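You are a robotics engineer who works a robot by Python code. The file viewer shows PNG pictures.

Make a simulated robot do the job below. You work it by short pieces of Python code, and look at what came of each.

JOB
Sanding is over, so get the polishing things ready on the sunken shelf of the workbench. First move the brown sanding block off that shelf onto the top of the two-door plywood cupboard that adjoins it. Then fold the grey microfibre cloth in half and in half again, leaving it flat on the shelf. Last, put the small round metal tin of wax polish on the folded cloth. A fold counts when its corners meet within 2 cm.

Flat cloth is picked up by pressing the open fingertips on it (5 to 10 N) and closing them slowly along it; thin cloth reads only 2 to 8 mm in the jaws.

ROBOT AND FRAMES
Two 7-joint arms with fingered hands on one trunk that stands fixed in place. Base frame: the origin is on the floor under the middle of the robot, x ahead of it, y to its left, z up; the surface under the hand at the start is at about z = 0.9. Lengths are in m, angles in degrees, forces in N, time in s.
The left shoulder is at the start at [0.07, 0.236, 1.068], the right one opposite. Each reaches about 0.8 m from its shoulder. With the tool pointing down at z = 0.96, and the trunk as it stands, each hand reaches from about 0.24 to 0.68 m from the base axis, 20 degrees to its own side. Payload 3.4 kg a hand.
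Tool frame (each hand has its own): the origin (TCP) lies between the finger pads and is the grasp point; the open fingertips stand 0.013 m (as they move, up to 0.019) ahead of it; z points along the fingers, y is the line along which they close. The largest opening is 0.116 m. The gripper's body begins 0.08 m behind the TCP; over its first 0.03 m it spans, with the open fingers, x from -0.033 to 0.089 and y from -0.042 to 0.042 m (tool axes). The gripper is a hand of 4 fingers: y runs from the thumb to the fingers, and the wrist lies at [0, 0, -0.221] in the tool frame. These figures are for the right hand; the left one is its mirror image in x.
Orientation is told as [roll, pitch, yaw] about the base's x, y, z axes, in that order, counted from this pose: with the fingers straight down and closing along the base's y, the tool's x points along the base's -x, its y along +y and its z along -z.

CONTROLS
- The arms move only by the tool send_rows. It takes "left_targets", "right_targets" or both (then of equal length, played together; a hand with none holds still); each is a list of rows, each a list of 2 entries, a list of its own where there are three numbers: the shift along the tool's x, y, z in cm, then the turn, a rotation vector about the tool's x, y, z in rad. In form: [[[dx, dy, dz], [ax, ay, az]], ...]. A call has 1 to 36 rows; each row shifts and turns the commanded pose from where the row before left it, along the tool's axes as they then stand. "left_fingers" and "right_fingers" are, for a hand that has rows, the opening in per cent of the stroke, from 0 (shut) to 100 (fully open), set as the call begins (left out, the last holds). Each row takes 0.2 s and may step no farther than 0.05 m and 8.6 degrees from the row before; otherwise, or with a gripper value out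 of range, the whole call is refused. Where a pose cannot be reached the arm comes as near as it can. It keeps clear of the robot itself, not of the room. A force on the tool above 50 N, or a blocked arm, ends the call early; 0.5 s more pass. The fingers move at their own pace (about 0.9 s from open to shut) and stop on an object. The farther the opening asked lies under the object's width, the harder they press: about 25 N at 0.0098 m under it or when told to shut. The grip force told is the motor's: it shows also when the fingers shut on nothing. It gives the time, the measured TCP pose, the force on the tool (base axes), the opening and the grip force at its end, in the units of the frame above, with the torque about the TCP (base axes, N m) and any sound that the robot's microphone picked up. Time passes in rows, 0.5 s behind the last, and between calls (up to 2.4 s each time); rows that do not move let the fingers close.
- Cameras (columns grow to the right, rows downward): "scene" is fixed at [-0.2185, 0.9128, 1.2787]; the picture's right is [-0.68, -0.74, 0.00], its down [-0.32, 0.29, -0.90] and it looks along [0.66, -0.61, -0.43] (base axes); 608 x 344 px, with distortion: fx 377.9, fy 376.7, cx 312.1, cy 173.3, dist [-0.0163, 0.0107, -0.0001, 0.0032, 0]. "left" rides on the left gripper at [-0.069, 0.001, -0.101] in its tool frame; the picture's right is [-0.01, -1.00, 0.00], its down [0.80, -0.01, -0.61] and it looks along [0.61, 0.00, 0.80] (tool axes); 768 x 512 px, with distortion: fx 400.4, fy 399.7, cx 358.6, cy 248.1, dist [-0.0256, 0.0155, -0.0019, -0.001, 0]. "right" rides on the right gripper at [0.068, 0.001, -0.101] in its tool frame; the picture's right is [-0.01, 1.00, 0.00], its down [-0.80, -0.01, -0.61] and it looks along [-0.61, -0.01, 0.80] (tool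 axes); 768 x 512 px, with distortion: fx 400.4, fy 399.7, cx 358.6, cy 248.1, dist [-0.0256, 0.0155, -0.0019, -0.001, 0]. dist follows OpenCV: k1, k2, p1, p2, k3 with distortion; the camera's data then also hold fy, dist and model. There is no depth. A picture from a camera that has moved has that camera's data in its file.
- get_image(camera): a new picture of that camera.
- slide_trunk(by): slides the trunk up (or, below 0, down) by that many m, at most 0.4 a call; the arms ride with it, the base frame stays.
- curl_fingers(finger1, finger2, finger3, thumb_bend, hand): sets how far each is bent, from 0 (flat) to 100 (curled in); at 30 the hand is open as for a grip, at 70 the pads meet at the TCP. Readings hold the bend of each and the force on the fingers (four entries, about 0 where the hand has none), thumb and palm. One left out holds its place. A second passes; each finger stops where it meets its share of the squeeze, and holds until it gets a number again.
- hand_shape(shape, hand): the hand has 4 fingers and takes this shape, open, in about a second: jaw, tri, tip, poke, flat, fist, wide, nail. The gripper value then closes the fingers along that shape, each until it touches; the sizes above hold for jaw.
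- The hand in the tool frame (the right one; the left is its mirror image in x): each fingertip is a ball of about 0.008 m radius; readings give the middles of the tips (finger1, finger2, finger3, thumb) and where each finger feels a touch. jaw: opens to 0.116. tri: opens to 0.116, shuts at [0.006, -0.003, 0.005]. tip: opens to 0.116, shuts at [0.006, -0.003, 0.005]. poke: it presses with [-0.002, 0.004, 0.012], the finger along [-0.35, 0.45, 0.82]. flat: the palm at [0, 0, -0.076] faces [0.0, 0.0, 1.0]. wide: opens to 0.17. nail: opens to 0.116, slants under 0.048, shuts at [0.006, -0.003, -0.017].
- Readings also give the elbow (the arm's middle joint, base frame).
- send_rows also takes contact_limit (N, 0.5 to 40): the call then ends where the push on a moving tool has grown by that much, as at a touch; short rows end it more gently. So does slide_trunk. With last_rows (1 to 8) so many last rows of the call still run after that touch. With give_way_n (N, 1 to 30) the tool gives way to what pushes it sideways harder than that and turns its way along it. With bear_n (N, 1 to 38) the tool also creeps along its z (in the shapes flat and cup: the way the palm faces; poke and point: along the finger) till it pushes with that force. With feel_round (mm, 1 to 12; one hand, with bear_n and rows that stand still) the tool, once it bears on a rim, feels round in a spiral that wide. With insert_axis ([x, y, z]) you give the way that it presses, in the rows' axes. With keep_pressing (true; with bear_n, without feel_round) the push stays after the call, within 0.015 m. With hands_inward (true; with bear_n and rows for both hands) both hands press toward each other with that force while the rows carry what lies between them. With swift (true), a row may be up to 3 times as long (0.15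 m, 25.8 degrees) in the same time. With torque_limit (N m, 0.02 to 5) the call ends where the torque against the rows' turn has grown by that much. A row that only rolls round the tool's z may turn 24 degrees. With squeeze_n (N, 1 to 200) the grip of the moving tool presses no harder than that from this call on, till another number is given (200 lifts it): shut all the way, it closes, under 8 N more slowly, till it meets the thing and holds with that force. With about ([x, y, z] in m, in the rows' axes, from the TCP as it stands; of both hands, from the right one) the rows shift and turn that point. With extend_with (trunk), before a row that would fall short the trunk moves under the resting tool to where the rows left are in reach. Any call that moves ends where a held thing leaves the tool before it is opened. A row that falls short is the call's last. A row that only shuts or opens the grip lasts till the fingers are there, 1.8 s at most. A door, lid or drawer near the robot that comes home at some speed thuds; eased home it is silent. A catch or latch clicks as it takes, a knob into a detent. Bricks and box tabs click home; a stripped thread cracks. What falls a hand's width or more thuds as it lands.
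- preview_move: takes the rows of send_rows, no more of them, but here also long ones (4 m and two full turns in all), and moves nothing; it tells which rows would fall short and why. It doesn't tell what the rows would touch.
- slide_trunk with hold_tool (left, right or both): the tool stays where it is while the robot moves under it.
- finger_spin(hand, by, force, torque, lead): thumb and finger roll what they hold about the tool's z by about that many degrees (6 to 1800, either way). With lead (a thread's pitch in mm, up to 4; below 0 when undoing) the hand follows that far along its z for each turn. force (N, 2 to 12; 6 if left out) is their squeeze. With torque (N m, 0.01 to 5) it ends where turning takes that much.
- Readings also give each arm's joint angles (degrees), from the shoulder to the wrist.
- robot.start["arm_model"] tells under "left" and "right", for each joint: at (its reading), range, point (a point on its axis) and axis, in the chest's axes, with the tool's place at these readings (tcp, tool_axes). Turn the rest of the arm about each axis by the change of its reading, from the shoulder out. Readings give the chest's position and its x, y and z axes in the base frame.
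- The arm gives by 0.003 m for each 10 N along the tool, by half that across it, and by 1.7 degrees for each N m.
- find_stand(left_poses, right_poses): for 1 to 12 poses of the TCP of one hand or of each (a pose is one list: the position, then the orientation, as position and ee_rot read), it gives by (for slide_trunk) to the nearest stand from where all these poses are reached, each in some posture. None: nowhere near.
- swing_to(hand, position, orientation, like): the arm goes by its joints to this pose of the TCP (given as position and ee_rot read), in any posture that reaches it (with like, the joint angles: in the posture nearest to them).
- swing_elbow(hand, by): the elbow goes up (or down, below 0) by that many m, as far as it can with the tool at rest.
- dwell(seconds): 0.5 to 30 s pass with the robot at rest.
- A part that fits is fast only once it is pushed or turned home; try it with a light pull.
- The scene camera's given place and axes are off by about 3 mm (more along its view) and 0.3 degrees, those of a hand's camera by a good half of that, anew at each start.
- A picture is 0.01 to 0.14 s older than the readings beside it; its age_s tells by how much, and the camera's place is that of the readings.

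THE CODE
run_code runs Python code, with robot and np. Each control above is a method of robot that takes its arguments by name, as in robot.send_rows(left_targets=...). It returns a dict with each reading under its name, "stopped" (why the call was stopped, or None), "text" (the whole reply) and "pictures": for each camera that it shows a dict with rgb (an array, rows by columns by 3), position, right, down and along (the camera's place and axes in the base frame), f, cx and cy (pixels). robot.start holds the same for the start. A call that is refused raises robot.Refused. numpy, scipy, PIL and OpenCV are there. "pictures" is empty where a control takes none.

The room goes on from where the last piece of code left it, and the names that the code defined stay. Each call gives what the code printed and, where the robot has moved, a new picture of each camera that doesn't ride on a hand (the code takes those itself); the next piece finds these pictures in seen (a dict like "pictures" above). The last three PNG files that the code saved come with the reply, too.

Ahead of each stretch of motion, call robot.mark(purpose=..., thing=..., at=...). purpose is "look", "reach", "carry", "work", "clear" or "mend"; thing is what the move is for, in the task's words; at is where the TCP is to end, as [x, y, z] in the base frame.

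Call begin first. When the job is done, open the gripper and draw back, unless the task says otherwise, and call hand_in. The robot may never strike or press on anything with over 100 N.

Request:
begin()

```text
The code runs in /workdir/runs/start0.
t: 0.0
left_position: [0.4402, 0.3622, 1.1789]
left_ee_rot: [-0.1, 0.0, 0.0]
left_contact_force: [-0.7, -0.9, 0.2]
left_moment: [0.0, -0.03, 0.02]
left_gripper_width: 0.1157
left_grasp_force: 0.1
left_shape: jaw
left_bend: [30.0, 30.0, 30.0, 30.0]
left_finger forces: [0.0, 0.1, 0.1, 0.0, 0.0, 0.1]
left_fingertips: [[-0.0196, 0.0657, 0.0062], [0.019, 0.0659, 0.0049], [0.0192, -0.0657, 0.0057], [-0.0188, -0.0661, 0.0053]]
left_joint angles: [-15.5, 145.1, 27.5, 67.8, -40.2, 108.3, -81.8]
left_elbow: [0.1572, 0.3814, 1.2844]
right_position: [0.4733, -0.04, 1.1794]
right_ee_rot: [0.0, 0.0, -0.1]
right_contact_force: [0.2, -0.1, -0.3]
right_moment: [0.02, 0.01, 0.0]
right_gripper_width: 0.1158
right_grasp_force: 0.1
right_shape: jaw
right_bend: [30.0, 30.0, 30.0, 30.0]
right_finger forces: [0.0, 0.0, 0.0, 0.1, 0.1, 0.1]
right_fingertips: [[0.0191, 0.0653, 0.0045], [-0.0188, 0.0654, 0.0058], [-0.0187, -0.0659, 0.0055], [0.0193, -0.0662, 0.0056]]
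right_joint angles: [134.3, 2.5, -100.7, 44.6, -51.6, 115.1, 136.6]
right_elbow: [0.2712, -0.219, 1.2544]
trunk travel left (down, up): [-0.575, 0.365]
chest position: [0.0031, 0.0021, 1.0681]
chest axes: [[1.0, -0.0002, -0.0026], [0.0002, 1.0, -0.0011], [0.0026, 0.0011, 1.0]]
at 0 s; pictures: scene
```

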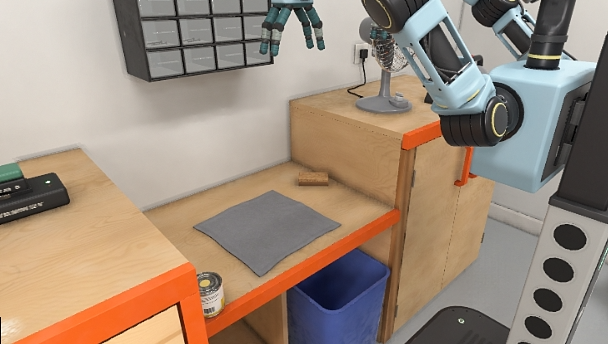

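```python
from PIL import Image
import cv2, json
print(robot.start.keys())
P={}
for c in ['scene','left','right']:
    r=robot.get_image(camera=c)
    p=r['pictures'][c]; P[c]=p
    print(c,{k:(v if k!='rgb' else v.shape) for k,v in p.items()})
    im=Image.fromarray(p['rgb'])
    if c=='scene': im=im.resize((im.width*3,im.height*3),Image.LANCZOS)
    im.save(f'{c}0.png')
print(robot.start['arm_model'])
```

```text
dict_keys(['stopped', 'text', 't', 'left_position', 'left_ee_rot', 'left_contact_force', 'left_moment', 'left_gripper_width', 'left_grasp_force', 'left_shape', 'left_bend', 'left_finger forces', 'left_fingertips', 'left_joint angles', 'left_elbow', 'right_position', 'right_ee_rot', 'right_contact_force', 'right_moment', 'right_gripper_width', 'right_grasp_force', 'right_shape', 'right_bend', 'right_finger forces', 'right_fingertips', 'right_joint angles', 'right_elbow', 'trunk travel left (down, up)', 'chest position', 'chest axes', 'pictures', 'arm_model'])
scene {'position': array([-0.2185,  0.9128,  1.2787]), 'right': array([-0.6766, -0.7363,  0.    ]), 'down': array([-0.3177,  0.2919, -0.9021]), 'along': array([ 0.6643, -0.6104, -0.4315]), 'f': 377.9, 'cx': 312.1, 'cy': 173.3, 'fy': 376.7, 'dist': array([-0.0163,  0.0107, -0.0001,  0.0032,  0.    ]), 'model': 'radial', 'age_s': 0.086, 'rgb': (344, 608, 3)}
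left {'position': array([0.5094, 0.3614, 1.2791]), 'right': array([ 0.0084, -1.    ,  0.0023]), 'down': array([-0.7944, -0.0052,  0.6073]), 'along': array([-0.6073, -0.007 , -0.7944]), 'f': 400.4, 'cx': 358.6, 'cy': 248.1, 'fy': 399.7, 'dist': array([-0.0256,  0.0155, -0.0019, -0.001 ,  0.    ]), 'model': 'radial', 'age_s': 0.107, 'rgb': (512, 768, 3)}
right {'position': array([ 0.4051, -0.0407,  1.2801]), 'right': array([ 0.008 ,  1.    , -0.0018]), 'down': array([ 0.7956, -0.0052,  0.6059]), 'along': array([ 0.6059, -0.0064, -0.7956]), 'f': 400.4, 'cx': 358.6, 'cy': 248.1, 'fy': 399.7, 'dist': array([-0.0256,  0.0155, -0.0019, -0.001 ,  0.    ]), 'model': 'radial', 'age_s': 0.101, 'rgb': (512, 768, 3)}
{'left': {'at': [-15.49, 145.14, 27.5, 67.79, -40.16, 108.27, -81.85], 'range': [[-66.0, 170.0], [-23.0, 147.0], [-147.0, 147.0], [2.0, 144.0], [-164.0, 164.0], [-115.0, 115.0], [-172.0, 172.0]], 'point': [[0.0673, 0.168, 0.0004], [0.0673, 0.2349, 0.0005], [0.0851, 0.2818, 0.0655], [0.1532, 0.3801, 0.2177], [0.2401, 0.3863, 0.2693], [0.4338, 0.3584, 0.3348], [0.434, 0.3584, 0.2798]], 'axis': [[0.0, -1.0, -0.0011], [0.9643, 0.0003, -0.2646], [-0.2172, -0.5707, -0.792], [0.3111, 0.7285, -0.6103], [-0.9387, 0.1351, -0.3172], [0.1419, 0.9899, 0.0017], [-0.0042, -0.0011, 1.0]], 'slides': [False, False, False, False, False, False, False], 'tcp': [0.4347, 0.3586, 0.1134], 'tool_axes': [[-1.0, 0.0002, -0.0042], [0.0001, 1.0, 0.0011], [0.0042, 0.0011, -1.0]]}, 'right': {'at': [134.35, 2.5, -100.68, 44.58, -51.58, 115.1, 136.63], 'range': [[-66.0, 170.0], [-23.0, 147.0], [-147.0, 147.0], [2.0, 144.0], [-164.0, 164.0], [-115.0, 115.0], [-172.0, 172.0]], 'point': [[0.0673, -0.1704, 0.0001], [0.0673, -0.2373, 0.0], [0.1257, -0.2409, 0.0575], [0.2668, -0.2212, 0.1886], [0.338, -0.1783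, 0.2463], [0.466, -0.0426, 0.3346], [0.4663, -0.0425, 0.2796]], 'axis': [[0.0, -1.0, -0.0011], [0.7009, 0.0008, -0.7133], [0.7126, -0.0444, 0.7002], [-0.683, 0.1843, 0.7068], [0.6201, 0.6576, 0.4277], [-0.7268, 0.6868, -0.0022], [0.0043, 0.0014, -1.0]], 'slides': [False, False, False, False, False, False, False], 'tcp': [0.467, -0.0423, 0.1132], 'tool_axes': [[-1.0, 0.0002, -0.0043], [0.0002, 1.0, 0.0014], [0.0043, 0.0014, -1.0]]}}
at 0 s; pictures: scene0.png, left0.png, right0.png
```

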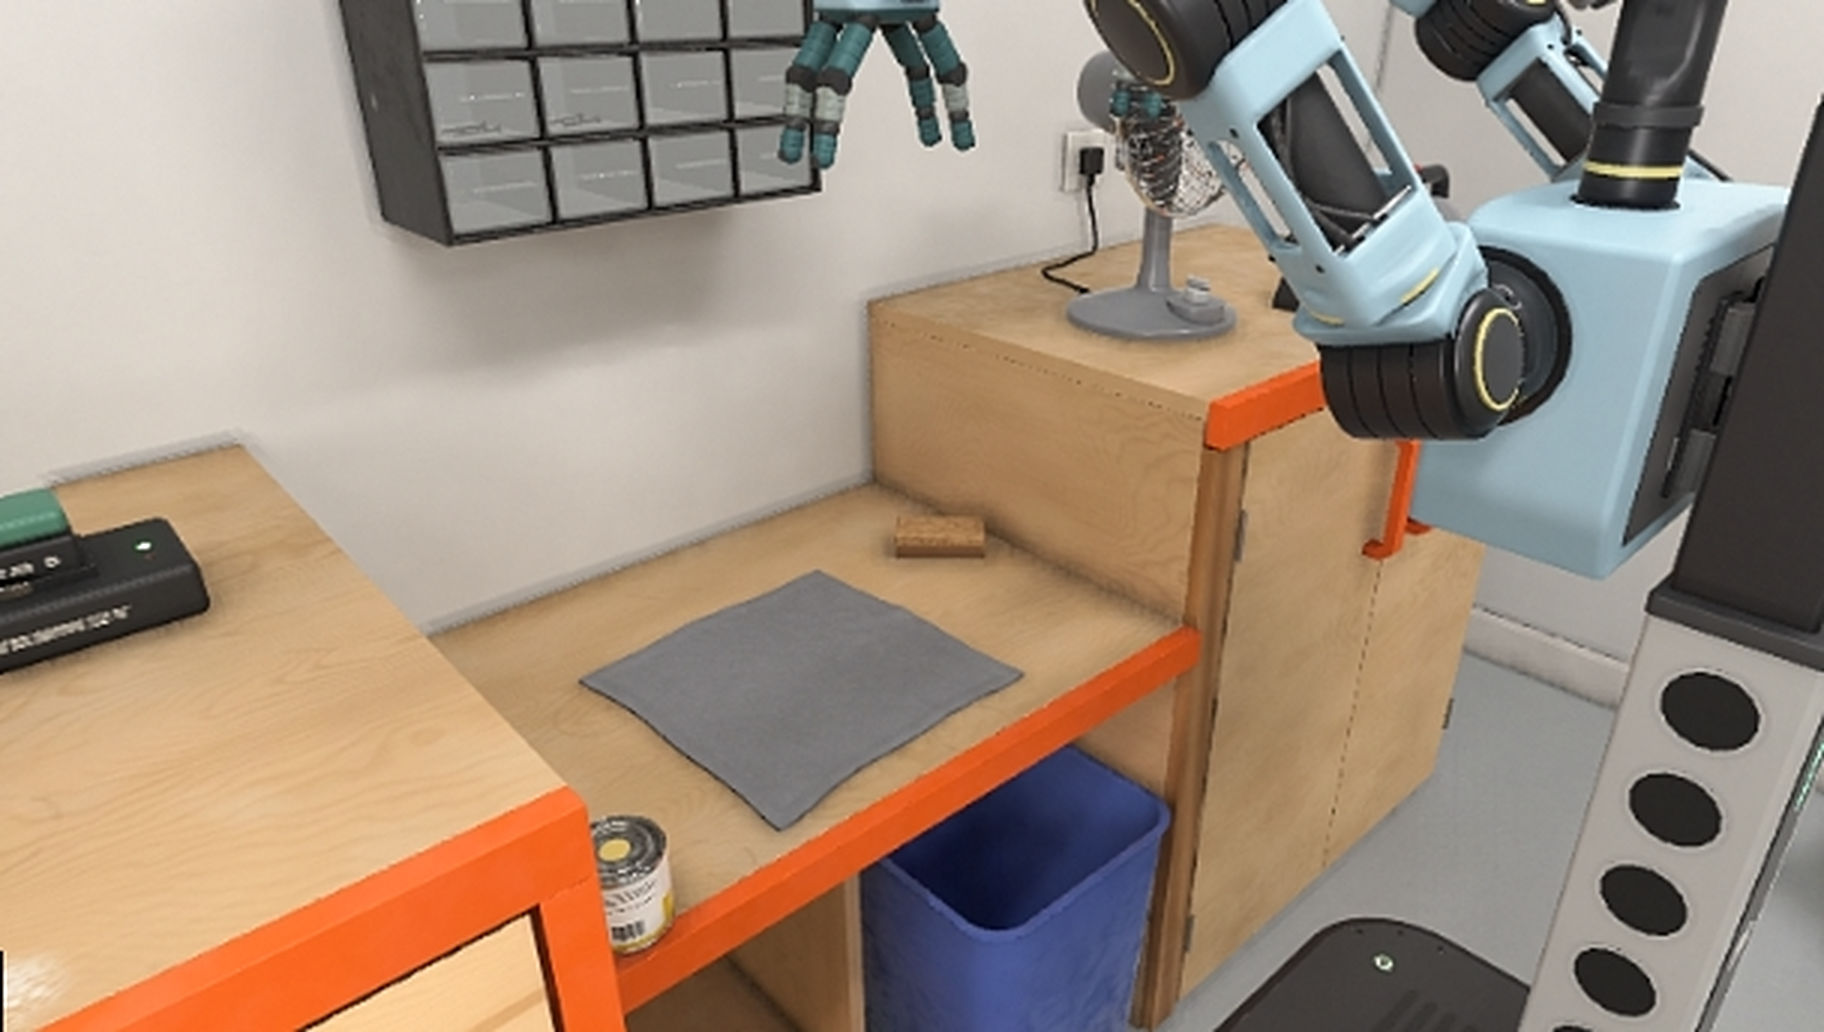

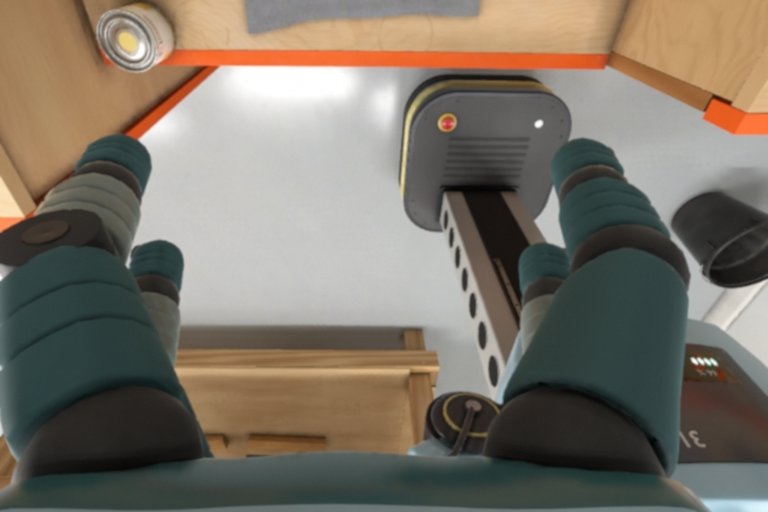

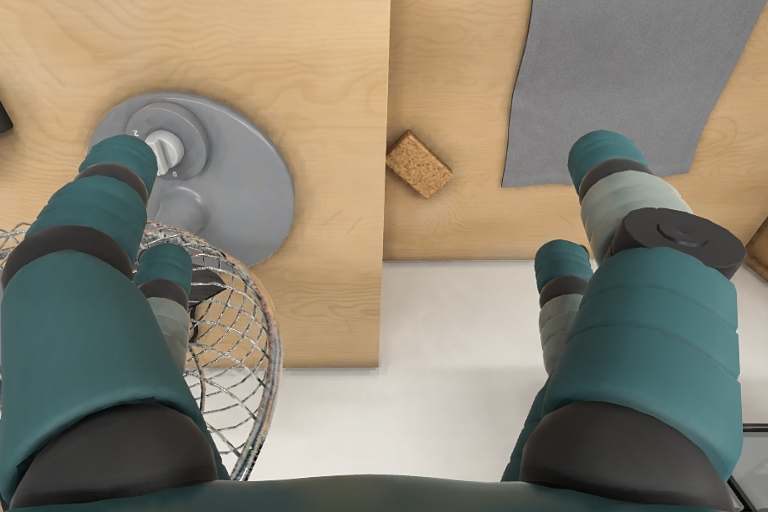

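```python
def ray(p,u,v):
    K=np.array([[p['f'],0,p['cx']],[0,p['fy'],p['cy']],[0,0,1]])
    n=cv2.undistortPoints(np.array([[[u,v]]],float),K,np.array(p['dist']))[0,0]
    d=n[0]*np.array(p['right'])+n[1]*np.array(p['down'])+np.array(p['along'])
    return np.array(p['position']),d/np.linalg.norm(d)
def onz(p,u,v,z):
    o,d=ray(p,u,v); return o+d*(z-o[2])/d[2]
def proj(p,X):
    X=np.atleast_2d(np.array(X,float))-p['position']
    R=np.array([p['right'],p['down'],p['along']])
    K=np.array([[p['f'],0,p['cx']],[0,p['fy'],p['cy']],[0,0,1]])
    q,_=cv2.projectPoints(X@R.T,np.zeros(3),np.zeros(3),K,np.array(p['dist']))
    return q[:,0]
def tri(*obs):
    A=np.zeros((3,3));b=np.zeros(3);rs=[]
    for p,u,v in obs:
        o,d=ray(p,u,v);M=np.eye(3)-np.outer(d,d);A+=M;b+=M@o;rs.append((o,M))
    X=np.linalg.solve(A,b)
    return X,[round(float(np.linalg.norm(M@(X-o))),4) for o,M in rs]
from PIL import ImageDraw
def crop(p,x0,y0,x1,y1,s,name,step=10,pts=None):
    im=Image.fromarray(p['rgb']).crop((x0,y0,x1,y1)).resize(((x1-x0)*s,(y1-y0)*s),Image.BICUBIC)
    d=ImageDraw.Draw(im)
    for x in range((x0//step+1)*step,x1,step):
        X=(x-x0+0.5)*s; d.line([(X,0),(X,8)],fill='red'); d.text((X+2,8),str(x),fill='red')
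    for y in range((y0//step+1)*step,y1,step):
        Y=(y-y0+0.5)*s; d.line([(0,Y),(8,Y)],fill='red'); d.text((10,Y-4),str(y),fill='red')
    if pts is not None:
        for u,v in pts:
            X=(u-x0+0.5)*s;Y=(v-y0+0.5)*s; d.line([(X-5,Y),(X+5,Y)],fill='lime');d.line([(X,Y-5),(X,Y+5)],fill='lime')
    im.save(name)
np.set_printoptions(precision=4,suppress=True)
crop(P['scene'],180,150,360,330,6,'a.png')
crop(P['right'],370,110,480,220,8,'b.png')
crop(P['scene'],280,155,350,200,14,'c.png',5)
```

```text
at 0 s; pictures: a.png, b.png, c.png
```

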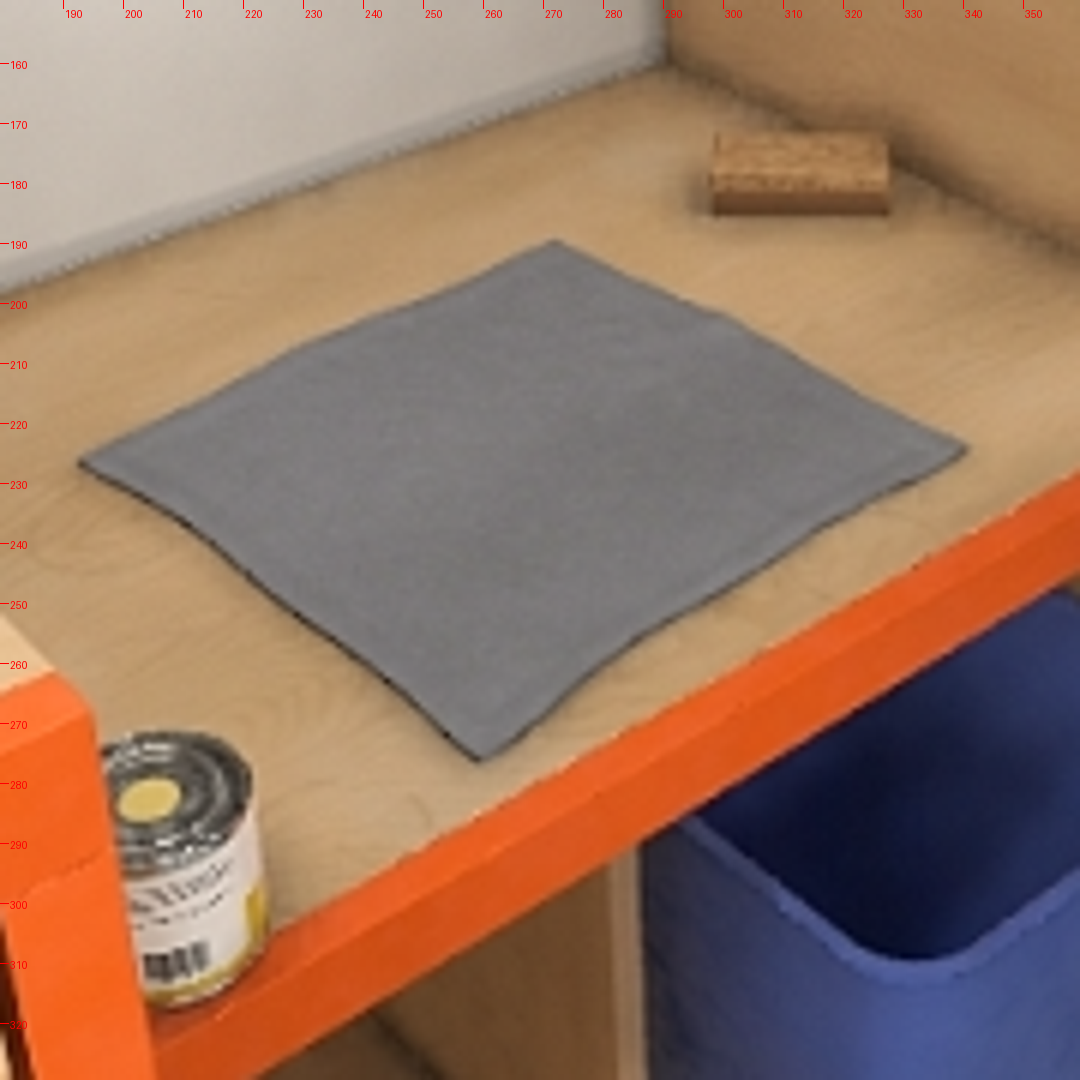

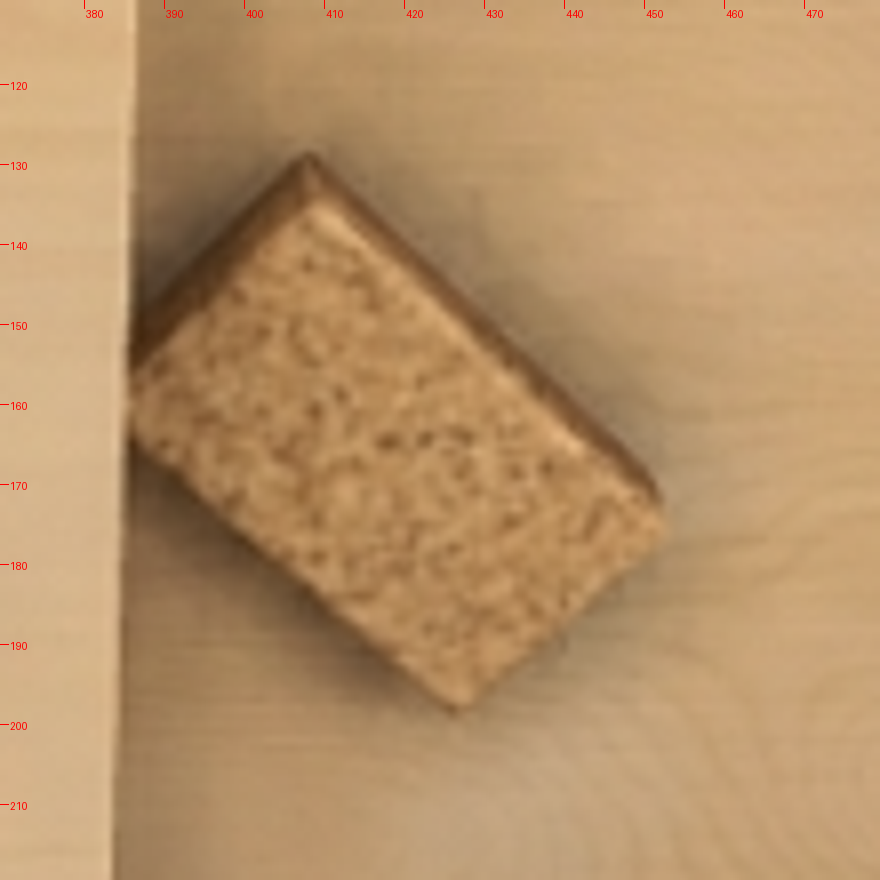

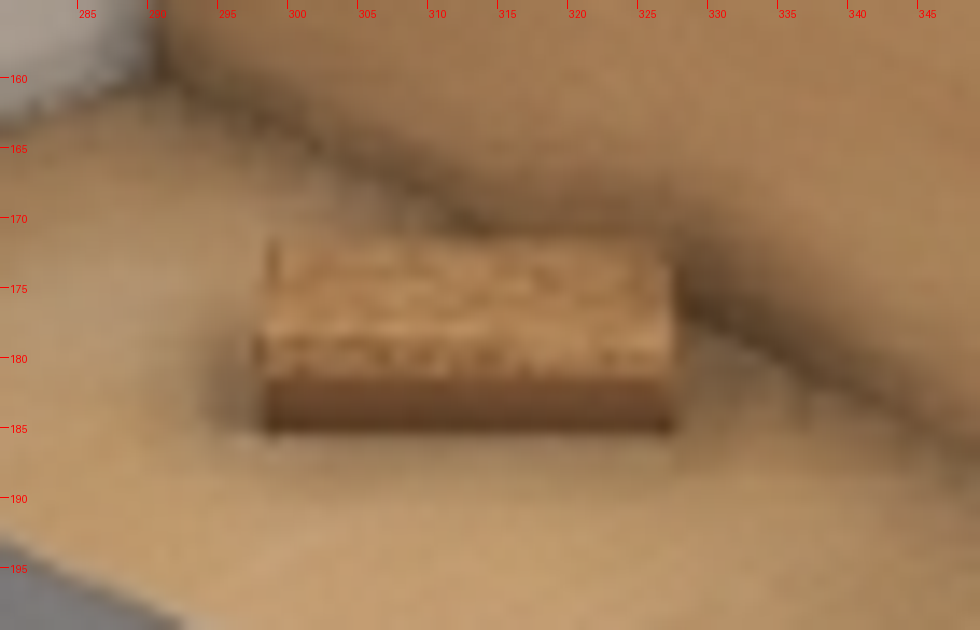

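```python
S,L,R=P['scene'],P['left'],P['right']
crop(R,480,130,720,210,5,'a.png')
crop(L,80,0,280,90,6,'b.png')
crop(L,430,0,660,100,5,'c.png')
print('far right',tri((S,272,189.3),(R,501.5,186.5)))
print('far left',tri((S,192.3,226.5),(R,688,173)))
print('near left',tri((S,259.3,276.5),(L,248,33)))
print('near right',tri((S,341,224.2),(L,479,15)))
print('block bottom near',tri((S,327.5,185.3),(R,408,128.5)))
print('block bottom left',tri((S,298,185.3),(R,452,171)))
print('block top near',tri((S,327.5,178),(R,409,135)))
print('block top left',tri((S,298,178),(R,453,176)))
print('block top far',tri((S,298.7,171.5),(R,426.5,199)))
print('cupboard back corner',tri((S,289.5,100.5),(R,378,367.5)))
print('shelf front right corner',tri((S,399.5,209.3),(L,608,55)))
print('cupboard front corner',tri((S,404,134),(L,737,113)))
```

```text
far right (array([0.7535, 0.2122, 0.6451]), [0.0016, 0.0016])
far left (array([0.7265, 0.5346, 0.646 ]), [0.0004, 0.0004])
near left (array([0.4075, 0.5152, 0.646 ]), [0.0001, 0.0001])
near right (array([0.4335, 0.1931, 0.645 ]), [0.0013, 0.0013])
block bottom near (array([0.6478, 0.038 , 0.6408]), [0.0017, 0.0017])
block bottom left (array([0.7223, 0.1188, 0.6417]), [0.0003, 0.0003])
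block top near (array([0.6482, 0.0372, 0.6699]), [0.0026, 0.0026])
block top left (array([0.7205, 0.1165, 0.6697]), [0.0026, 0.0026])
block top far (array([0.7653, 0.0757, 0.6678]), [0.0017, 0.0017])
cupboard back corner (array([ 0.9278, -0.0164,  0.897 ]), [0.0028, 0.0028])
shelf front right corner (array([ 0.3783, -0.02  ,  0.6323]), [0.0048, 0.0048])
cupboard front corner (array([ 0.3822, -0.0083,  0.8977]), [0.002, 0.002])
at 0 s; pictures: a.png, b.png, c.png
```

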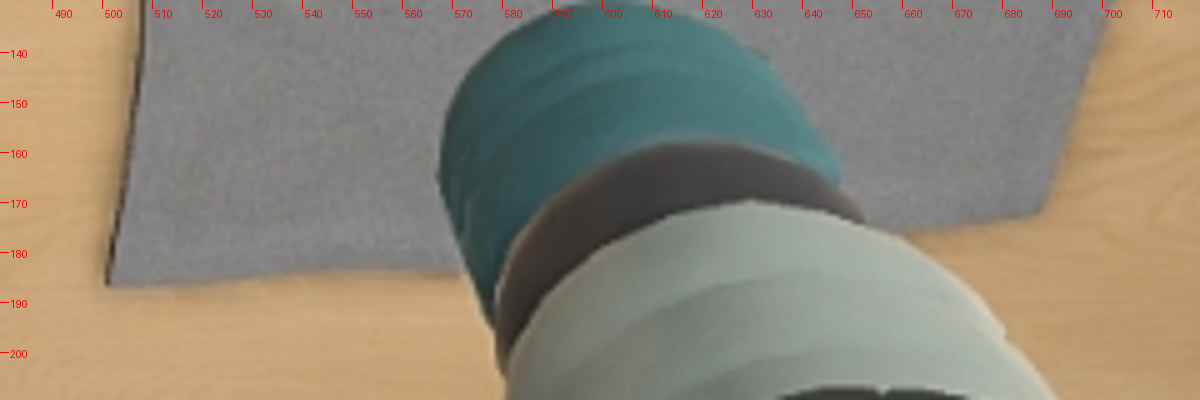

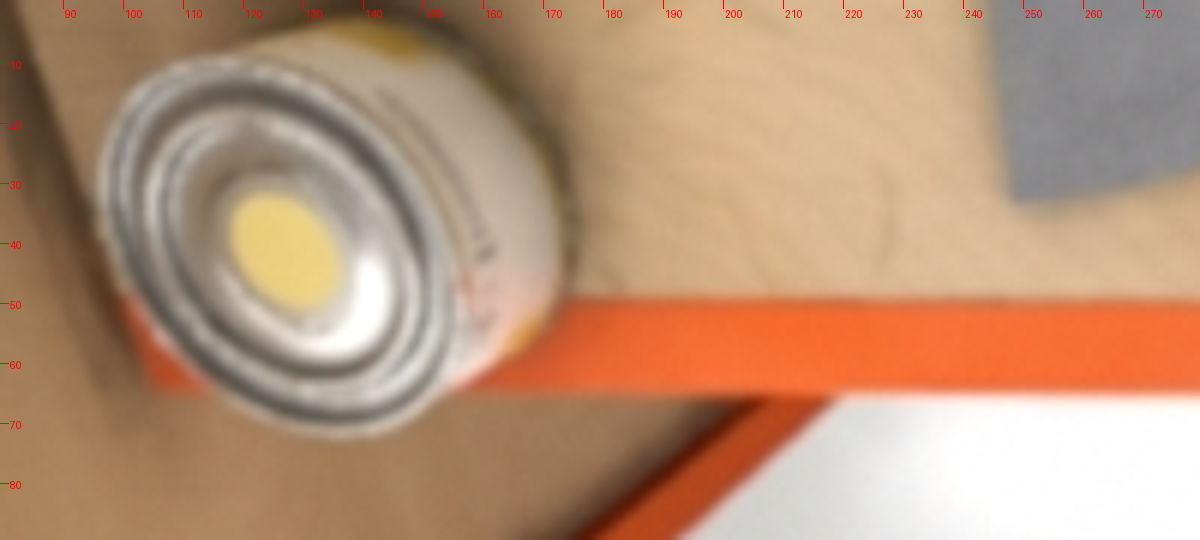

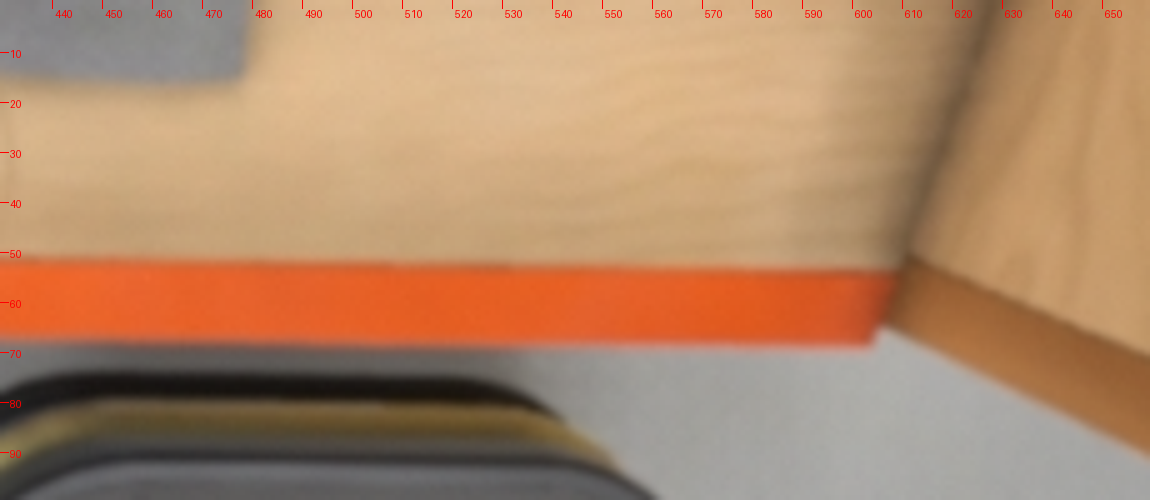

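```python
import time
for uv in [(389.5,2),(385,160),(378,366)]: print('cup edge',onz(R,*uv,0.9))
print('fan base',[onz(R,*uv,0.905) for uv in [(295,200),(170,92),(88,145),(240,110),(255,263)]])
print('knob',tri((S,398.5,94),(R,160,150)))
print('dark thing',onz(R,13,127,0.9),onz(S,425,101,0.9))
print('tin top',tri((S,204.3,282.8),(L,127,41.3)))
print('bench corners',onz(S,189,262,0.9),onz(S,80,148,0.9))
print('shelf left front',onz(L,105,64,0.642),onz(L,85,10,0.642),onz(S,143,212,0.642),onz(S,291,160,0.642))
print('shelf front',onz(L,250,65,0.642),onz(L,600,68.5,0.642),onz(L,250,49,0.642))
print('wall',onz(R,400,261,0.642),onz(R,520,260,0.642))
def onx(p,u,v,x):
    o,d=ray(p,u,v); return o+d*(x-o[0])/d[0]
print('organizer back low left',onx(S,128,73,0.925))
zz=onx(S,128,73,0.925)[2]
print('organizer front low',onz(S,150,81,zz),onz(S,273.5,63,zz))
crop(S,340,0,500,130,7,'a.png')
crop(R,0,80,320,500,3,'b.png',20)

from scipy.spatial.transform import Rotation as Ro
from scipy.optimize import least_squares
AM=robot.start['arm_model']
CH0=np.array(robot.start['chest position']); CA=np.array(robot.start['chest axes']).T
def fk(h,q,chest=None):
    m=AM[h]; chest=CH0 if chest is None else chest
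    Rm=np.eye(3); t=np.zeros(3); pts=[]
    for i in range(7):
        p=np.array(m['point'][i]); a=np.array(m['axis'][i]); a=a/np.linalg.norm(a)
        pts.append(Rm@p+t)
        Ri=Ro.from_rotvec(a*np.radians(q[i]-m['at'][i])).as_matrix()
        t=t+Rm@(p-Ri@p); Rm=Rm@Ri
    tcp=Rm@np.array(m['tcp'])+t; T=Rm@np.array(m['tool_axes']).T
    return CA@tcp+chest, CA@T, np.array(pts)@CA.T+chest
for h in ['left','right']:
    a,b,c=fk(h,AM[h]['at']); print(h,a,b,c)
q=np.array(AM['left']['at']); 
for e in [2,10,20,30,45,60]:
    q[3]=e; c=fk('left',q)[2]; print(e,np.linalg.norm(c[5]-c[1]))
```

```text
cup edge [ 0.4423 -0.0164  0.9   ]
cup edge [ 0.5814 -0.0158  0.9   ]
cup edge [ 0.9244 -0.0156  0.9   ]
fan base [array([ 0.625 , -0.1118,  0.905 ]), array([ 0.5106, -0.2142,  0.905 ]), array([ 0.5607, -0.3109,  0.905 ]), array([ 0.5276, -0.1532,  0.905 ]), array([ 0.7128, -0.1697,  0.905 ])]
knob (array([ 0.5483, -0.2114,  0.9557]), [0.0042, 0.0042])
dark thing [ 0.544  -0.3803  0.9   ] [ 0.5486 -0.3859  0.9   ]
tin top (array([0.4074, 0.6565, 0.7109]), [0.0002, 0.0002])
bench corners [0.2577 0.7366 0.9   ] [0.9121 0.7359 0.9   ]
shelf left front [0.3643 0.7356 0.642 ] [0.4337 0.7369 0.642 ] [0.9178 0.6115 0.642 ] [ 0.918  -0.0106  0.642 ]
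shelf front [0.3642 0.52   0.642 ] [ 0.3645 -0.0048  0.642 ] [0.386  0.5166 0.642 ]
wall [0.925 0.039 0.642] [0.9244 0.2862 0.642 ]
organizer back low left [0.925  0.5676 1.0783]
organizer front low [0.7732 0.5641 1.0783] [0.7747 0.1676 1.0783]
left [0.4382 0.3607 1.18  ] [[-1.      0.0003  0.0016]
 [ 0.0004  1.     -0.    ]
 [-0.0016 -0.     -1.    ]] [[0.0704 0.1701 1.0681]
 [0.0704 0.237  1.0682]
 [0.0884 0.284  1.1331]
 [0.1569 0.3824 1.285 ]
 [0.244  0.3886 1.3364]
 [0.4378 0.3608 1.4014]
 [0.4379 0.3607 1.3464]]
right [ 0.4704 -0.0402  1.1801] [[-1.      0.0004  0.0017]
 [ 0.0004  1.      0.0003]
 [-0.0017  0.0003 -1.    ]] [[ 0.0704 -0.1683  1.0682]
 [ 0.0704 -0.2352  1.0682]
 [ 0.1289 -0.2388  1.1255]
 [ 0.2703 -0.2189  1.2562]
 [ 0.3417 -0.176   1.3137]
 [ 0.47   -0.0402  1.4015]
 [ 0.4701 -0.0402  1.3465]]
2 0.5779140078982209
10 0.5798101974713659
20 0.5782188126403336
30 0.5722385930553406
45 0.5551487096574739
60 0.5285900666490105
at 0 s; pictures: a.png, b.png
```

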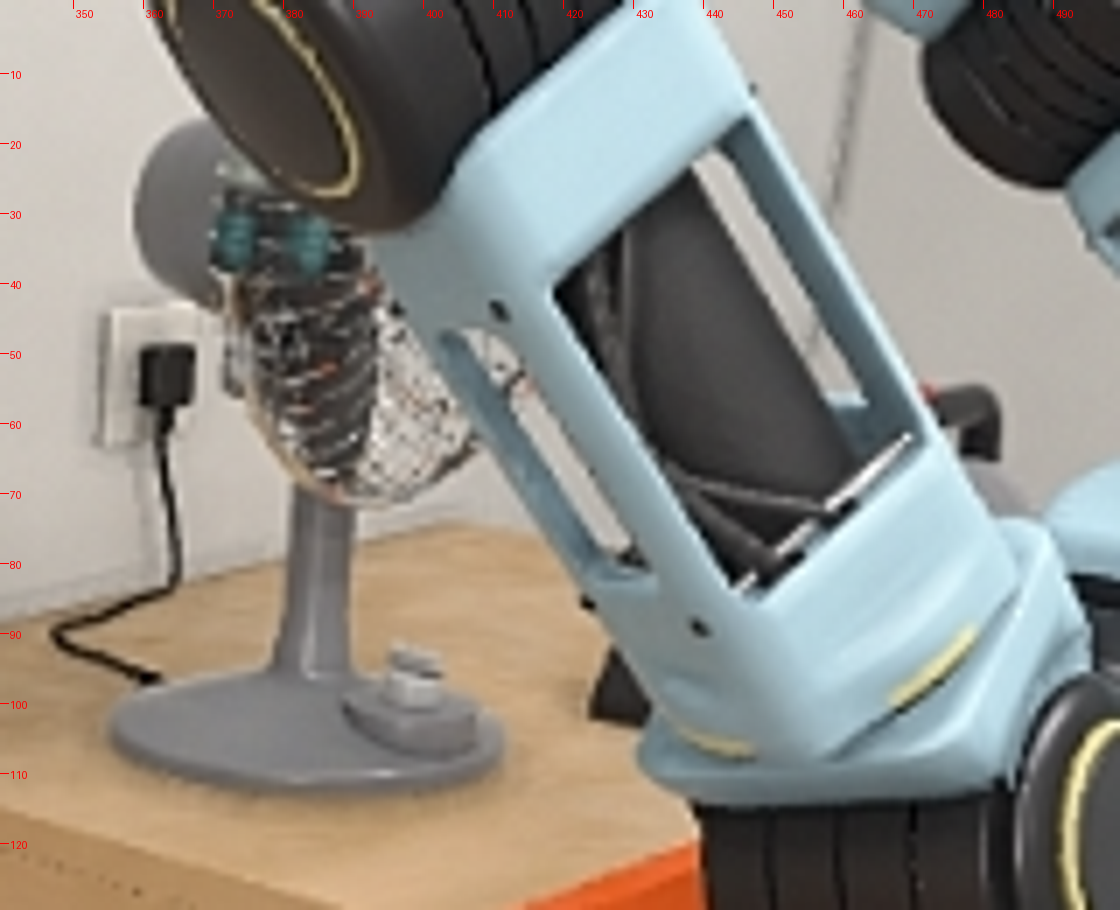

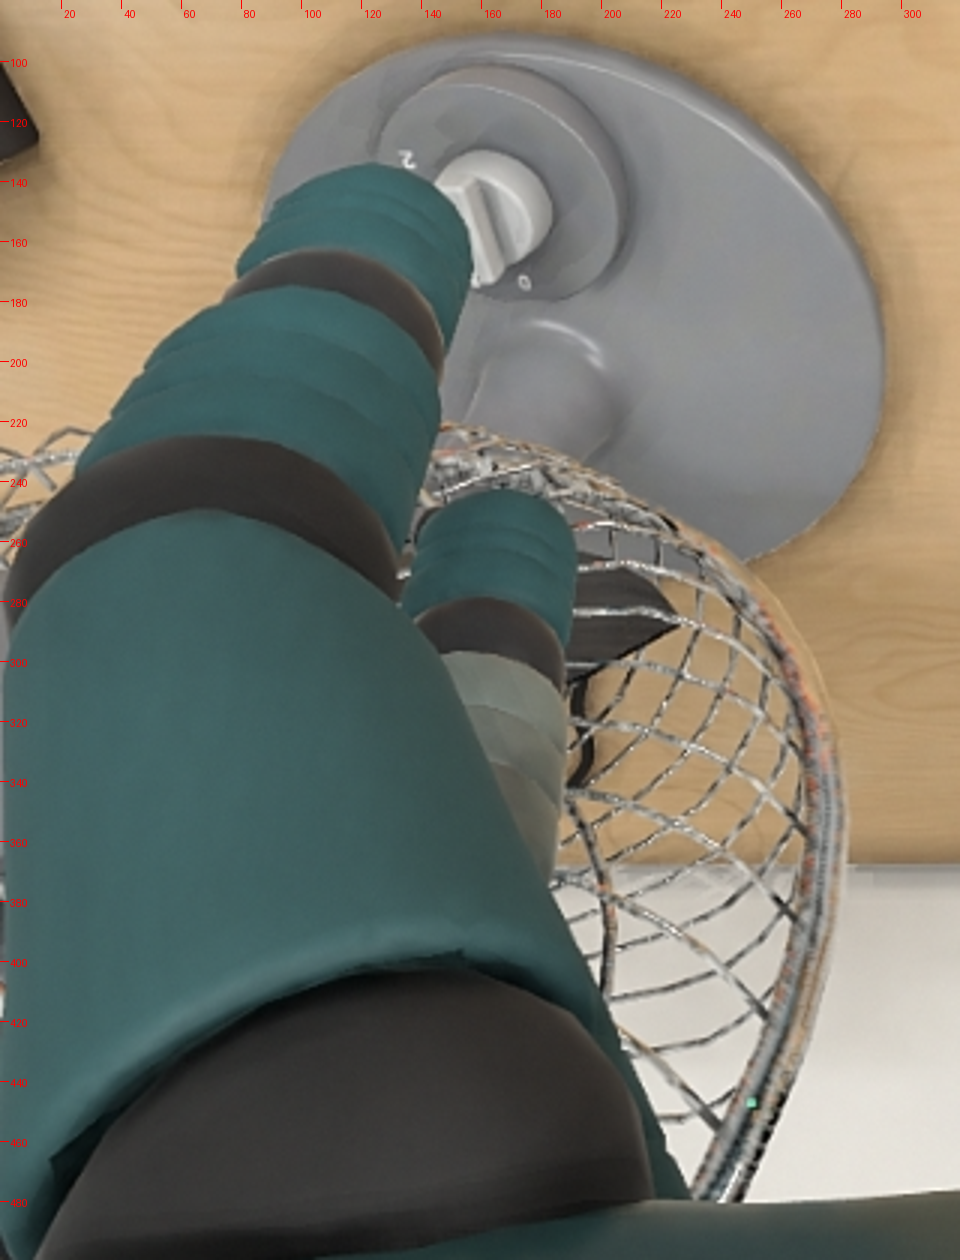

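```python
R0=np.diag([-1.,1,-1])
def Rof(rpy): return Ro.from_euler('xyz',rpy,degrees=True).as_matrix()@R0
def rpy(Rm): return Ro.from_matrix(Rm@R0.T).as_euler('xyz',degrees=True)
from scipy.spatial.transform import Slerp
from scipy.interpolate import CubicSpline, PchipInterpolator
ST=dict(robot.start)
def upd(r):
    global ST
    ST={**ST,**{k:v for k,v in r.items() if k not in('pictures',)}}
    return r
def pose(h='left'): return np.array(ST[h+'_position']),Rof(ST[h+'_ee_rot'])
def show(r,h='left'):
    upd(r)
    print('stopped:',r['stopped'],'t',r.get('t'))
    for k in ['position','ee_rot','contact_force','gripper_width','grasp_force','finger forces','joint angles','elbow']:
        print('  ',k,r.get(h+'_'+k))
    print('   chest',r.get('chest position'))
    for l in r['text'].splitlines():
        if not l.startswith(('left_','right_','t:','chest','trunk travel')): print('  >',l)
def to_rows(p0,R_0,poses):
    rows=[];p,Rm=np.array(p0),R_0
    for q,Q in poses:
        rows.append([[float(x) for x in Rm.T@(q-p)*100],[float(x) for x in Ro.from_matrix(Rm.T@Q).as_rotvec()]]);p,Rm=q,Q
    return rows
def path(way,n=None,v=0.035,w=7.0,ease=True):
    # smooth path through waypoints [(p,R),...]; returns poses after the first
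    ps=np.array([a for a,_ in way]);Rs=Ro.from_matrix(np.array([b for _,b in way]))
    seg=[max(np.linalg.norm(ps[i+1]-ps[i])/v,np.degrees((Rs[i].inv()*Rs[i+1]).magnitude())/w,1e-3) for i in range(len(way)-1)]
    s=np.r_[0,np.cumsum(seg)]
    f=PchipInterpolator(s,ps) if len(way)>2 else (lambda t: ps[0]+np.outer(t/s[-1],ps[1]-ps[0]))
    g=Slerp(s,Rs)
    if n is None: n=int(np.ceil(s[-1]*(1.2 if ease else 1)))
    u=np.arange(1,n+1)/n
    if ease: u=0.6*u+0.4*(3*u**2-2*u**3)
    t=np.clip(u*s[-1],0,s[-1])
    return list(zip(f(t),g(t).as_matrix()))
def chk(rows): return len(rows),max(np.linalg.norm(a) for a,b in rows),max(np.degrees(np.linalg.norm(b)) for a,b in rows)
def ik(h,p,Rm,q0,chest):
    rg=np.array(AM[h]['range'])
    def res(q):
        a,b,c=fk(h,q,chest)
        return np.r_[(a-p)*1000,Ro.from_matrix(b.T@Rm).as_rotvec()*300,(q-q0)*0.003]
    s=least_squares(res,np.clip(q0,rg[:,0]+.01,rg[:,1]-.01),bounds=(rg[:,0],rg[:,1]))
    return s.x,np.linalg.norm(s.fun[:6])
ZS=0.642
bn=onz(R,408,128.5,ZS);bl=onz(R,452,171,ZS);tl=onz(R,453,176,0.67);tf=onz(R,426.5,199.5,0.67)
print(bn,bl,tl,tf,np.linalg.norm(bl-bn),np.linalg.norm(tf-tl),np.degrees(np.arctan2(*(bl-bn)[[1,0]])),np.degrees(np.arctan2(*(tf-tl)[[1,0]])))
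BC=(bn+tf)/2;print(BC)
def grasp_pose(th,yaw=-42.5,off=-0.006,zl=0.6525):
    Rm=Rof([0,-th,yaw]); d=np.array([np.cos(np.radians(yaw)),np.sin(np.radians(yaw)),0])
    tipmid=BC+d*off; tipmid[2]=zl+0.019*np.sin(np.radians(th))
    return tipmid-0.005*Rm[:,2],Rm
for th in [22,24,26,28,30]:
    p,Rm=grasp_pose(th); wr=p-0.2214*Rm[:,2]
    print(th,p,Rm[:,2],wr,np.linalg.norm(wr-[0.0704,0.237,0.87]),robot.find_stand(left_poses=[list(map(float,p))+list(map(float,rpy(Rm)))])['text'])
```

```text
[0.6458 0.0369 0.642 ] [0.7225 0.1189 0.642 ] [0.7178 0.1149 0.67  ] [0.7633 0.0744 0.67  ] 0.11233491485133523 0.060832415622323464 46.91827134176078 -41.71042416836765
[0.7045 0.0556 0.656 ]
22 [0.6987 0.061  0.6643] [ 0.2762 -0.2531 -0.9272] [0.6376 0.117  0.8695] 0.5797172167681621 by: None
24 [0.6986 0.0611 0.6648] [ 0.2999 -0.2748 -0.9135] [0.6322 0.1219 0.8671] 0.5734721680328676 by: None
26 [0.6985 0.0612 0.6653] [ 0.3232 -0.2962 -0.8988] [0.6269 0.1267 0.8643] 0.5673608882876441 by: None
28 [0.6984 0.0613 0.6658] [ 0.3461 -0.3172 -0.8829] [0.6217 0.1315 0.8613] 0.5613946521258507 by: None
30 [0.6982 0.0614 0.6663] [ 0.3686 -0.3378 -0.866 ] [0.6166 0.1362 0.8581] 0.555584902578735 by: None
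at 0 s; pictures: scene
```

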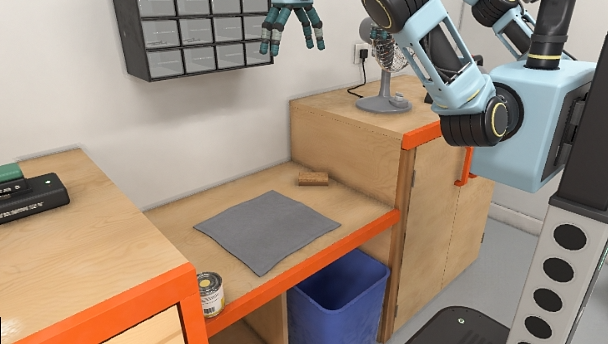

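```python
def fs(p,Rm): return robot.find_stand(left_poses=[list(map(float,p))+list(map(float,rpy(Rm)))])['text']
for th in [26,30,35,40,45]:
    p,Rm=grasp_pose(th); 
    print(th,fs(p,Rm),fs(p,Rm@Ro.from_euler('z',180,degrees=True).as_matrix()))
for x in [0.5,0.56,0.58,0.6,0.62,0.64]:
    print(x,fs([x,0.237,0.66],Rof([0,0,0])))
print(fs([0.567,0.50,0.66],Rof([0,0,4])))
p,Rm=grasp_pose(26)
rows=to_rows(*pose(),[(p+[0,0,0.19],Rm)])
print(robot.preview_move(left_targets=rows)['text'])
rows=to_rows(*pose(),[(p,Rm)])
print(robot.preview_move(left_targets=rows)['text'])
print(ik('left',p,Rm,np.array(AM['left']['at']),CH0-[0,0,0.19]))
```

```text
26 by: None by: None
30 by: None by: None
35 by: -0.2 by: -0.2
40 by: -0.2 by: -0.2
45 by: -0.2 by: -0.2
0.5 by: -0.1
0.56 by: -0.2
0.58 by: -0.2
0.6 by: -0.2
0.62 by: -0.2
0.64 by: None
by: None
left hand would fall short: row 1 (row 1: joint 1, 2 at its end (1 is at the shoulder); short by 0.176 m and 16.0 degrees; another posture of the arm reaches the last pose; with extend_with the robot looks for a place from which the rows are in reach)
left fingertips at the last pose, as now bent (base frame): [[0.757, 0.095, 0.859], [0.731, 0.118, 0.843], [0.642, 0.021, 0.842], [0.667, -0.002, 0.859]]
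left hand would fall short: row 1 (row 1: joint 1, 2 at its end (1 is at the shoulder); short by 0.247 m and 18.0 degrees; the last pose is in reach with the trunk moved by -0.1 m; with extend_with the robot looks for a place from which the rows are in reach)
left fingertips at the last pose, as now bent (base frame): [[0.757, 0.095, 0.669], [0.731, 0.119, 0.653], [0.642, 0.021, 0.652], [0.667, -0.002, 0.669]]
(array([-66.    , 147.    ,  54.2354,  84.6886, -67.7855,  37.1896,
       -90.1714]), np.float64(100.41337984945379))
at 0 s; pictures: scene
```

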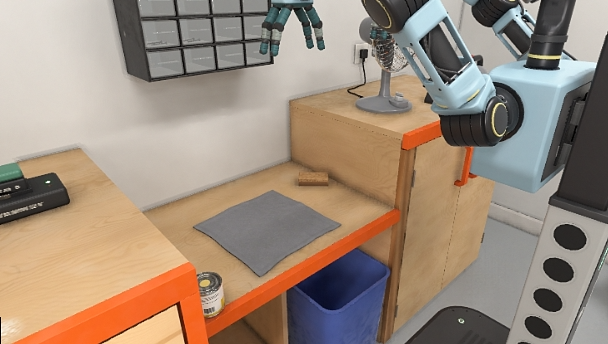

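```python
print('handle',onx(S,455,184,0.335),onx(S,466,148,0.335))
pr,Rr=pose('right')
PARK=path([(pr,Rr),(np.array([0.36,-0.15,1.15]),Rof([0,0,-5])),(np.array([0.27,-0.33,1.11]),Rof([0,0,-15]))],v=0.04)
rows_park=to_rows(pr,Rr,PARK);print(chk(rows_park))
print(robot.preview_move(right_targets=rows_park)['text'])
pg,Rg=grasp_pose(27)
DZ=0.19
CH1=CH0-[0,0,DZ]
pre=pg-0.06*Rg[:,2]+[-0.01,0.01,0.045]
print('pre',pre)
rng=np.random.default_rng(0)
sols=[]
for i in range(60):
    q0=np.array([rng.uniform(60,130),rng.uniform(-10,50),rng.uniform(-140,140),40,rng.uniform(-160,160),rng.uniform(-100,100),rng.uniform(-170,170)])
    q,e=ik('left',pre,Rg,q0,CH1)
    if e<0.5: sols.append(q)
sols.sort(key=lambda q:(np.sign(q[5]),q[2]))
qs=np.array(AM['left']['at'])
for q in sols[::2]:
    tr=np.array([fk('left',qs+(q-qs)*t)[0] for t in np.linspace(0,1,21)])
    print(q.round(0),fk('left',q,CH1)[2][3].round(3),tr.min(0).round(2),tr.max(0).round(2))
```

```text
handle [ 0.335  -0.3056  0.6458] [ 0.335  -0.3404  0.7785]
(11, np.float64(3.874917613004751), np.float64(1.942249820833034))
right hand would fall short: row 10, 11 (row 10: joint 1, 6 at its end (1 is at the shoulder); short by 0.031 m and 1.0 degrees; another posture of the arm reaches the last pose; with extend_with the robot looks for a place from which the rows are in reach)
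right fingertips at the last pose, as now bent (base frame): [[0.267, -0.263, 1.105], [0.304, -0.272, 1.105], [0.27, -0.4, 1.105], [0.233, -0.39, 1.105]]
pre [0.6683 0.0896 0.764 ]
[ 123.    9. -144.   56.  155.  -52.   67.] [0.312 0.264 1.007] [0.44 0.09 0.91] [0.78 0.65 1.23]
[ 117.   15. -127.   56.  135.  -56.   75.] [0.319 0.288 0.983] [0.44 0.09 0.93] [0.78 0.66 1.24]
[ 109.   19. -111.   56.  117.  -62.   80.] [0.326 0.302 0.956] [0.44 0.09 0.94] [0.78 0.67 1.25]
[ 105.   21. -102.   56.  109.  -66.   81.] [0.329 0.306 0.941] [0.44 0.09 0.94] [0.78 0.68 1.26]
[ 99.  21. -89.  56.  98. -71.  83.] [0.333 0.309 0.919] [0.44 0.09 0.94] [0.77 0.69 1.26]
[ 94.  21. -79.  56.  89. -75.  83.] [0.335 0.307 0.901] [0.44 0.09 0.94] [0.77 0.7  1.27]
[ 92.  20. -75.  56.  86. -77.  83.] [0.336 0.305 0.893] [0.44 0.09 0.94] [0.77 0.7  1.27]
[ 80.  14. -49.  56.  63. -88.  80.] [0.34  0.283 0.849] [0.44 0.09 0.92] [0.76 0.73 1.28]
[ 73.   6. -30.  56.  44. -95.  74.] [0.34  0.253 0.823] [0.44 0.09 0.91] [0.75 0.75 1.29]
[  71.  -20.   19.   56.   -9. -103.   51.] [0.325 0.152 0.818] [0.44 0.09 0.88] [0.73 0.81 1.32]
[  72.  -23.   25.   56.  -16. -102.   48.] [0.323 0.141 0.824] [0.44 0.09 0.88] [0.73 0.82 1.33]
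[  72.  -23.   25.   56.  -16. -102.   48.] [0.323 0.141 0.824] [0.44 0.09 0.88] [0.73 0.82 1.33]
[ 124.    8. -147.   56.  -21.   51. -115.] [0.311 0.259 1.01 ] [0.39 0.08 0.86] [0.67 0.56 1.18]
[ 108.   20. -107.   56.  -66.   64. -100.] [0.327 0.304 0.951] [0.39 0.09 0.86] [0.67 0.58 1.18]
[100.  21. -91.  56. -80.  70. -98.] [0.332 0.308 0.922] [0.39 0.09 0.86] [0.67 0.59 1.18]
[ 93.  21. -78.  56. -91.  76. -97.] [0.336 0.306 0.899] [0.39 0.09 0.86] [0.67 0.6  1.18]
[  83.   17.  -57.   56. -109.   85.  -99.] [0.339 0.292 0.862] [0.38 0.09 0.85] [0.67 0.6  1.18]
[  73.    6.  -28.   56. -137.   96. -106.] [0.339 0.25  0.822] [0.38 0.09 0.83] [0.67 0.61 1.18]
[  70.   -3.  -12.   56. -155.  101. -113.] [0.336 0.216 0.81 ] [0.38 0.09 0.82] [0.67 0.62 1.18]
[  69.   -8.   -4.   56. -164.  102. -117.] [0.334 0.199 0.809] [0.38 0.09 0.82] [0.67 0.63 1.18]
[  72.  -23.   25.   56.  164.  102. -132.] [0.323 0.141 0.824] [0.17 0.09 0.84] [0.67 0.73 1.34]
at 0 s; pictures: scene
```

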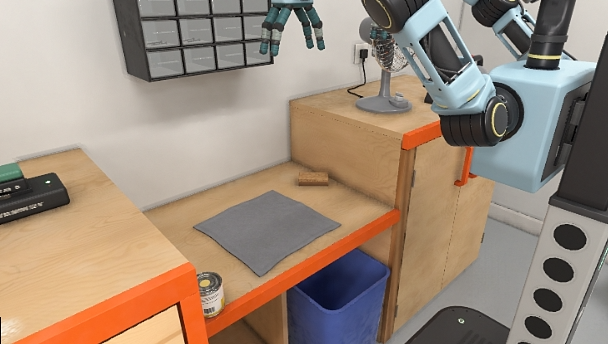

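```python
for tgt,o in [([0.27,-0.33,1.08],[0,0,-15]),([0.27,-0.35,1.10],[-15,-10,-20]),([0.28,-0.35,1.12],[-20,-15,-25]),([0.27,-0.36,1.09],[-12,-5,-25])]:
    PARK=path([(pr,Rr),(np.array([0.37,-0.13,1.15]),Rof(np.array(o)*0.4)),(np.array(tgt),Rof(o))],v=0.04)
    rows_park=to_rows(pr,Rr,PARK);print(chk(rows_park))
    print(robot.preview_move(right_targets=rows_park)['text'])
q=np.array([108,20,-107,56,-66,64,-100.])
for t in np.linspace(0,1,11):
    a,b,c=fk('left',qs+(q-qs)*t); print(round(t,1),a,b[:,2].round(2),c[3].round(2),c[5].round(2))
```

```text
(12, np.float64(3.6566171564920706), np.float64(1.4891823213808841))
right hand would fall short: row 11, 12 (row 11: joint 1, 6 at its end (1 is at the shoulder); short by 0.022 m and 1.0 degrees; another posture of the arm reaches the last pose; with extend_with the robot looks for a place from which the rows are in reach)
right fingertips at the last pose, as now bent (base frame): [[0.267, -0.263, 1.075], [0.304, -0.272, 1.075], [0.27, -0.4, 1.075], [0.233, -0.39, 1.075]]
(12, np.float64(3.773552687816171), np.float64(2.7631615606760738))
right hand would fall short: row 10, 11, 12 (row 10: joint 1, 6 at its end (1 is at the shoulder); short by 0.028 m and 2.0 degrees; another posture of the arm reaches the last pose; with extend_with the robot looks for a place from which the rows are in reach)
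right fingertips at the last pose, as now bent (base frame): [[0.276, -0.288, 1.075], [0.311, -0.3, 1.082], [0.262, -0.418, 1.115], [0.227, -0.405, 1.109]]
(12, np.float64(3.6803126383214653), np.float64(3.6611324976468795))
right hand would fall short: row 9, 10, 11, 12 (row 9: joint 1, 6 at its end (1 is at the shoulder); short by 0.004 m and 0.0 degrees; another posture of the arm reaches the last pose; with extend_with the robot looks for a place from which the rows are in reach)
right fingertips at the last pose, as now bent (base frame): [[0.294, -0.292, 1.089], [0.327, -0.308, 1.099], [0.264, -0.415, 1.142], [0.231, -0.4, 1.132]]
(12, np.float64(3.881866992498409), np.float64(2.9151655242629455))
right hand would fall short: row 10, 11, 12 (row 10: joint 1, 6 at its end (1 is at the shoulder); short by 0.033 m and 2.0 degrees; another posture of the arm reaches the last pose; with extend_with the robot looks for a place from which the rows are in reach)
right fingertips at the last pose, as now bent (base frame): [[0.28, -0.296, 1.07], [0.314, -0.312, 1.073], [0.258, -0.428, 1.1], [0.223, -0.412, 1.097]]
0.0 [0.4382 0.3607 1.18  ] [ 0. -0. -1.] [0.16 0.38 1.28] [0.44 0.36 1.4 ]
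0.1 [0.4128 0.469  1.1731] [ 0.17 -0.13 -0.98] [0.11 0.43 1.26] [0.38 0.5  1.39]
0.2 [0.3908 0.5476 1.1247] [ 0.3  -0.25 -0.92] [0.08 0.47 1.21] [0.32 0.6  1.33]
0.3 [0.3916 0.5839 1.049 ] [ 0.38 -0.38 -0.85] [0.07 0.5  1.15] [0.31 0.67 1.24]
0.4 [0.4222 0.5729 0.9687] [ 0.41 -0.5  -0.77] [0.09 0.51 1.09] [0.33 0.68 1.14]
0.5 [0.4755 0.5187 0.9058] [ 0.38 -0.6  -0.7 ] [0.12 0.51 1.05] [0.39 0.65 1.06]
0.6 [0.5362 0.433  0.8722] [ 0.31 -0.67 -0.68] [0.18 0.49 1.02] [0.47 0.58 1.02]
0.7 [0.5891 0.3325 0.8681] [ 0.23 -0.68 -0.7 ] [0.23 0.45 1.02] [0.54 0.48 1.02]
0.8 [0.6267 0.2342 0.8857] [ 0.19 -0.62 -0.76] [0.28 0.41 1.05] [0.59 0.37 1.05]
0.9 [0.651  0.1516 0.9169] [ 0.22 -0.49 -0.85] [0.32 0.36 1.09] [0.6  0.26 1.1 ]
1.0 [0.6693 0.0916 0.9601] [ 0.34 -0.3  -0.89] [0.33 0.3  1.14] [0.59 0.16 1.16]
at 0 s; pictures: scene
```

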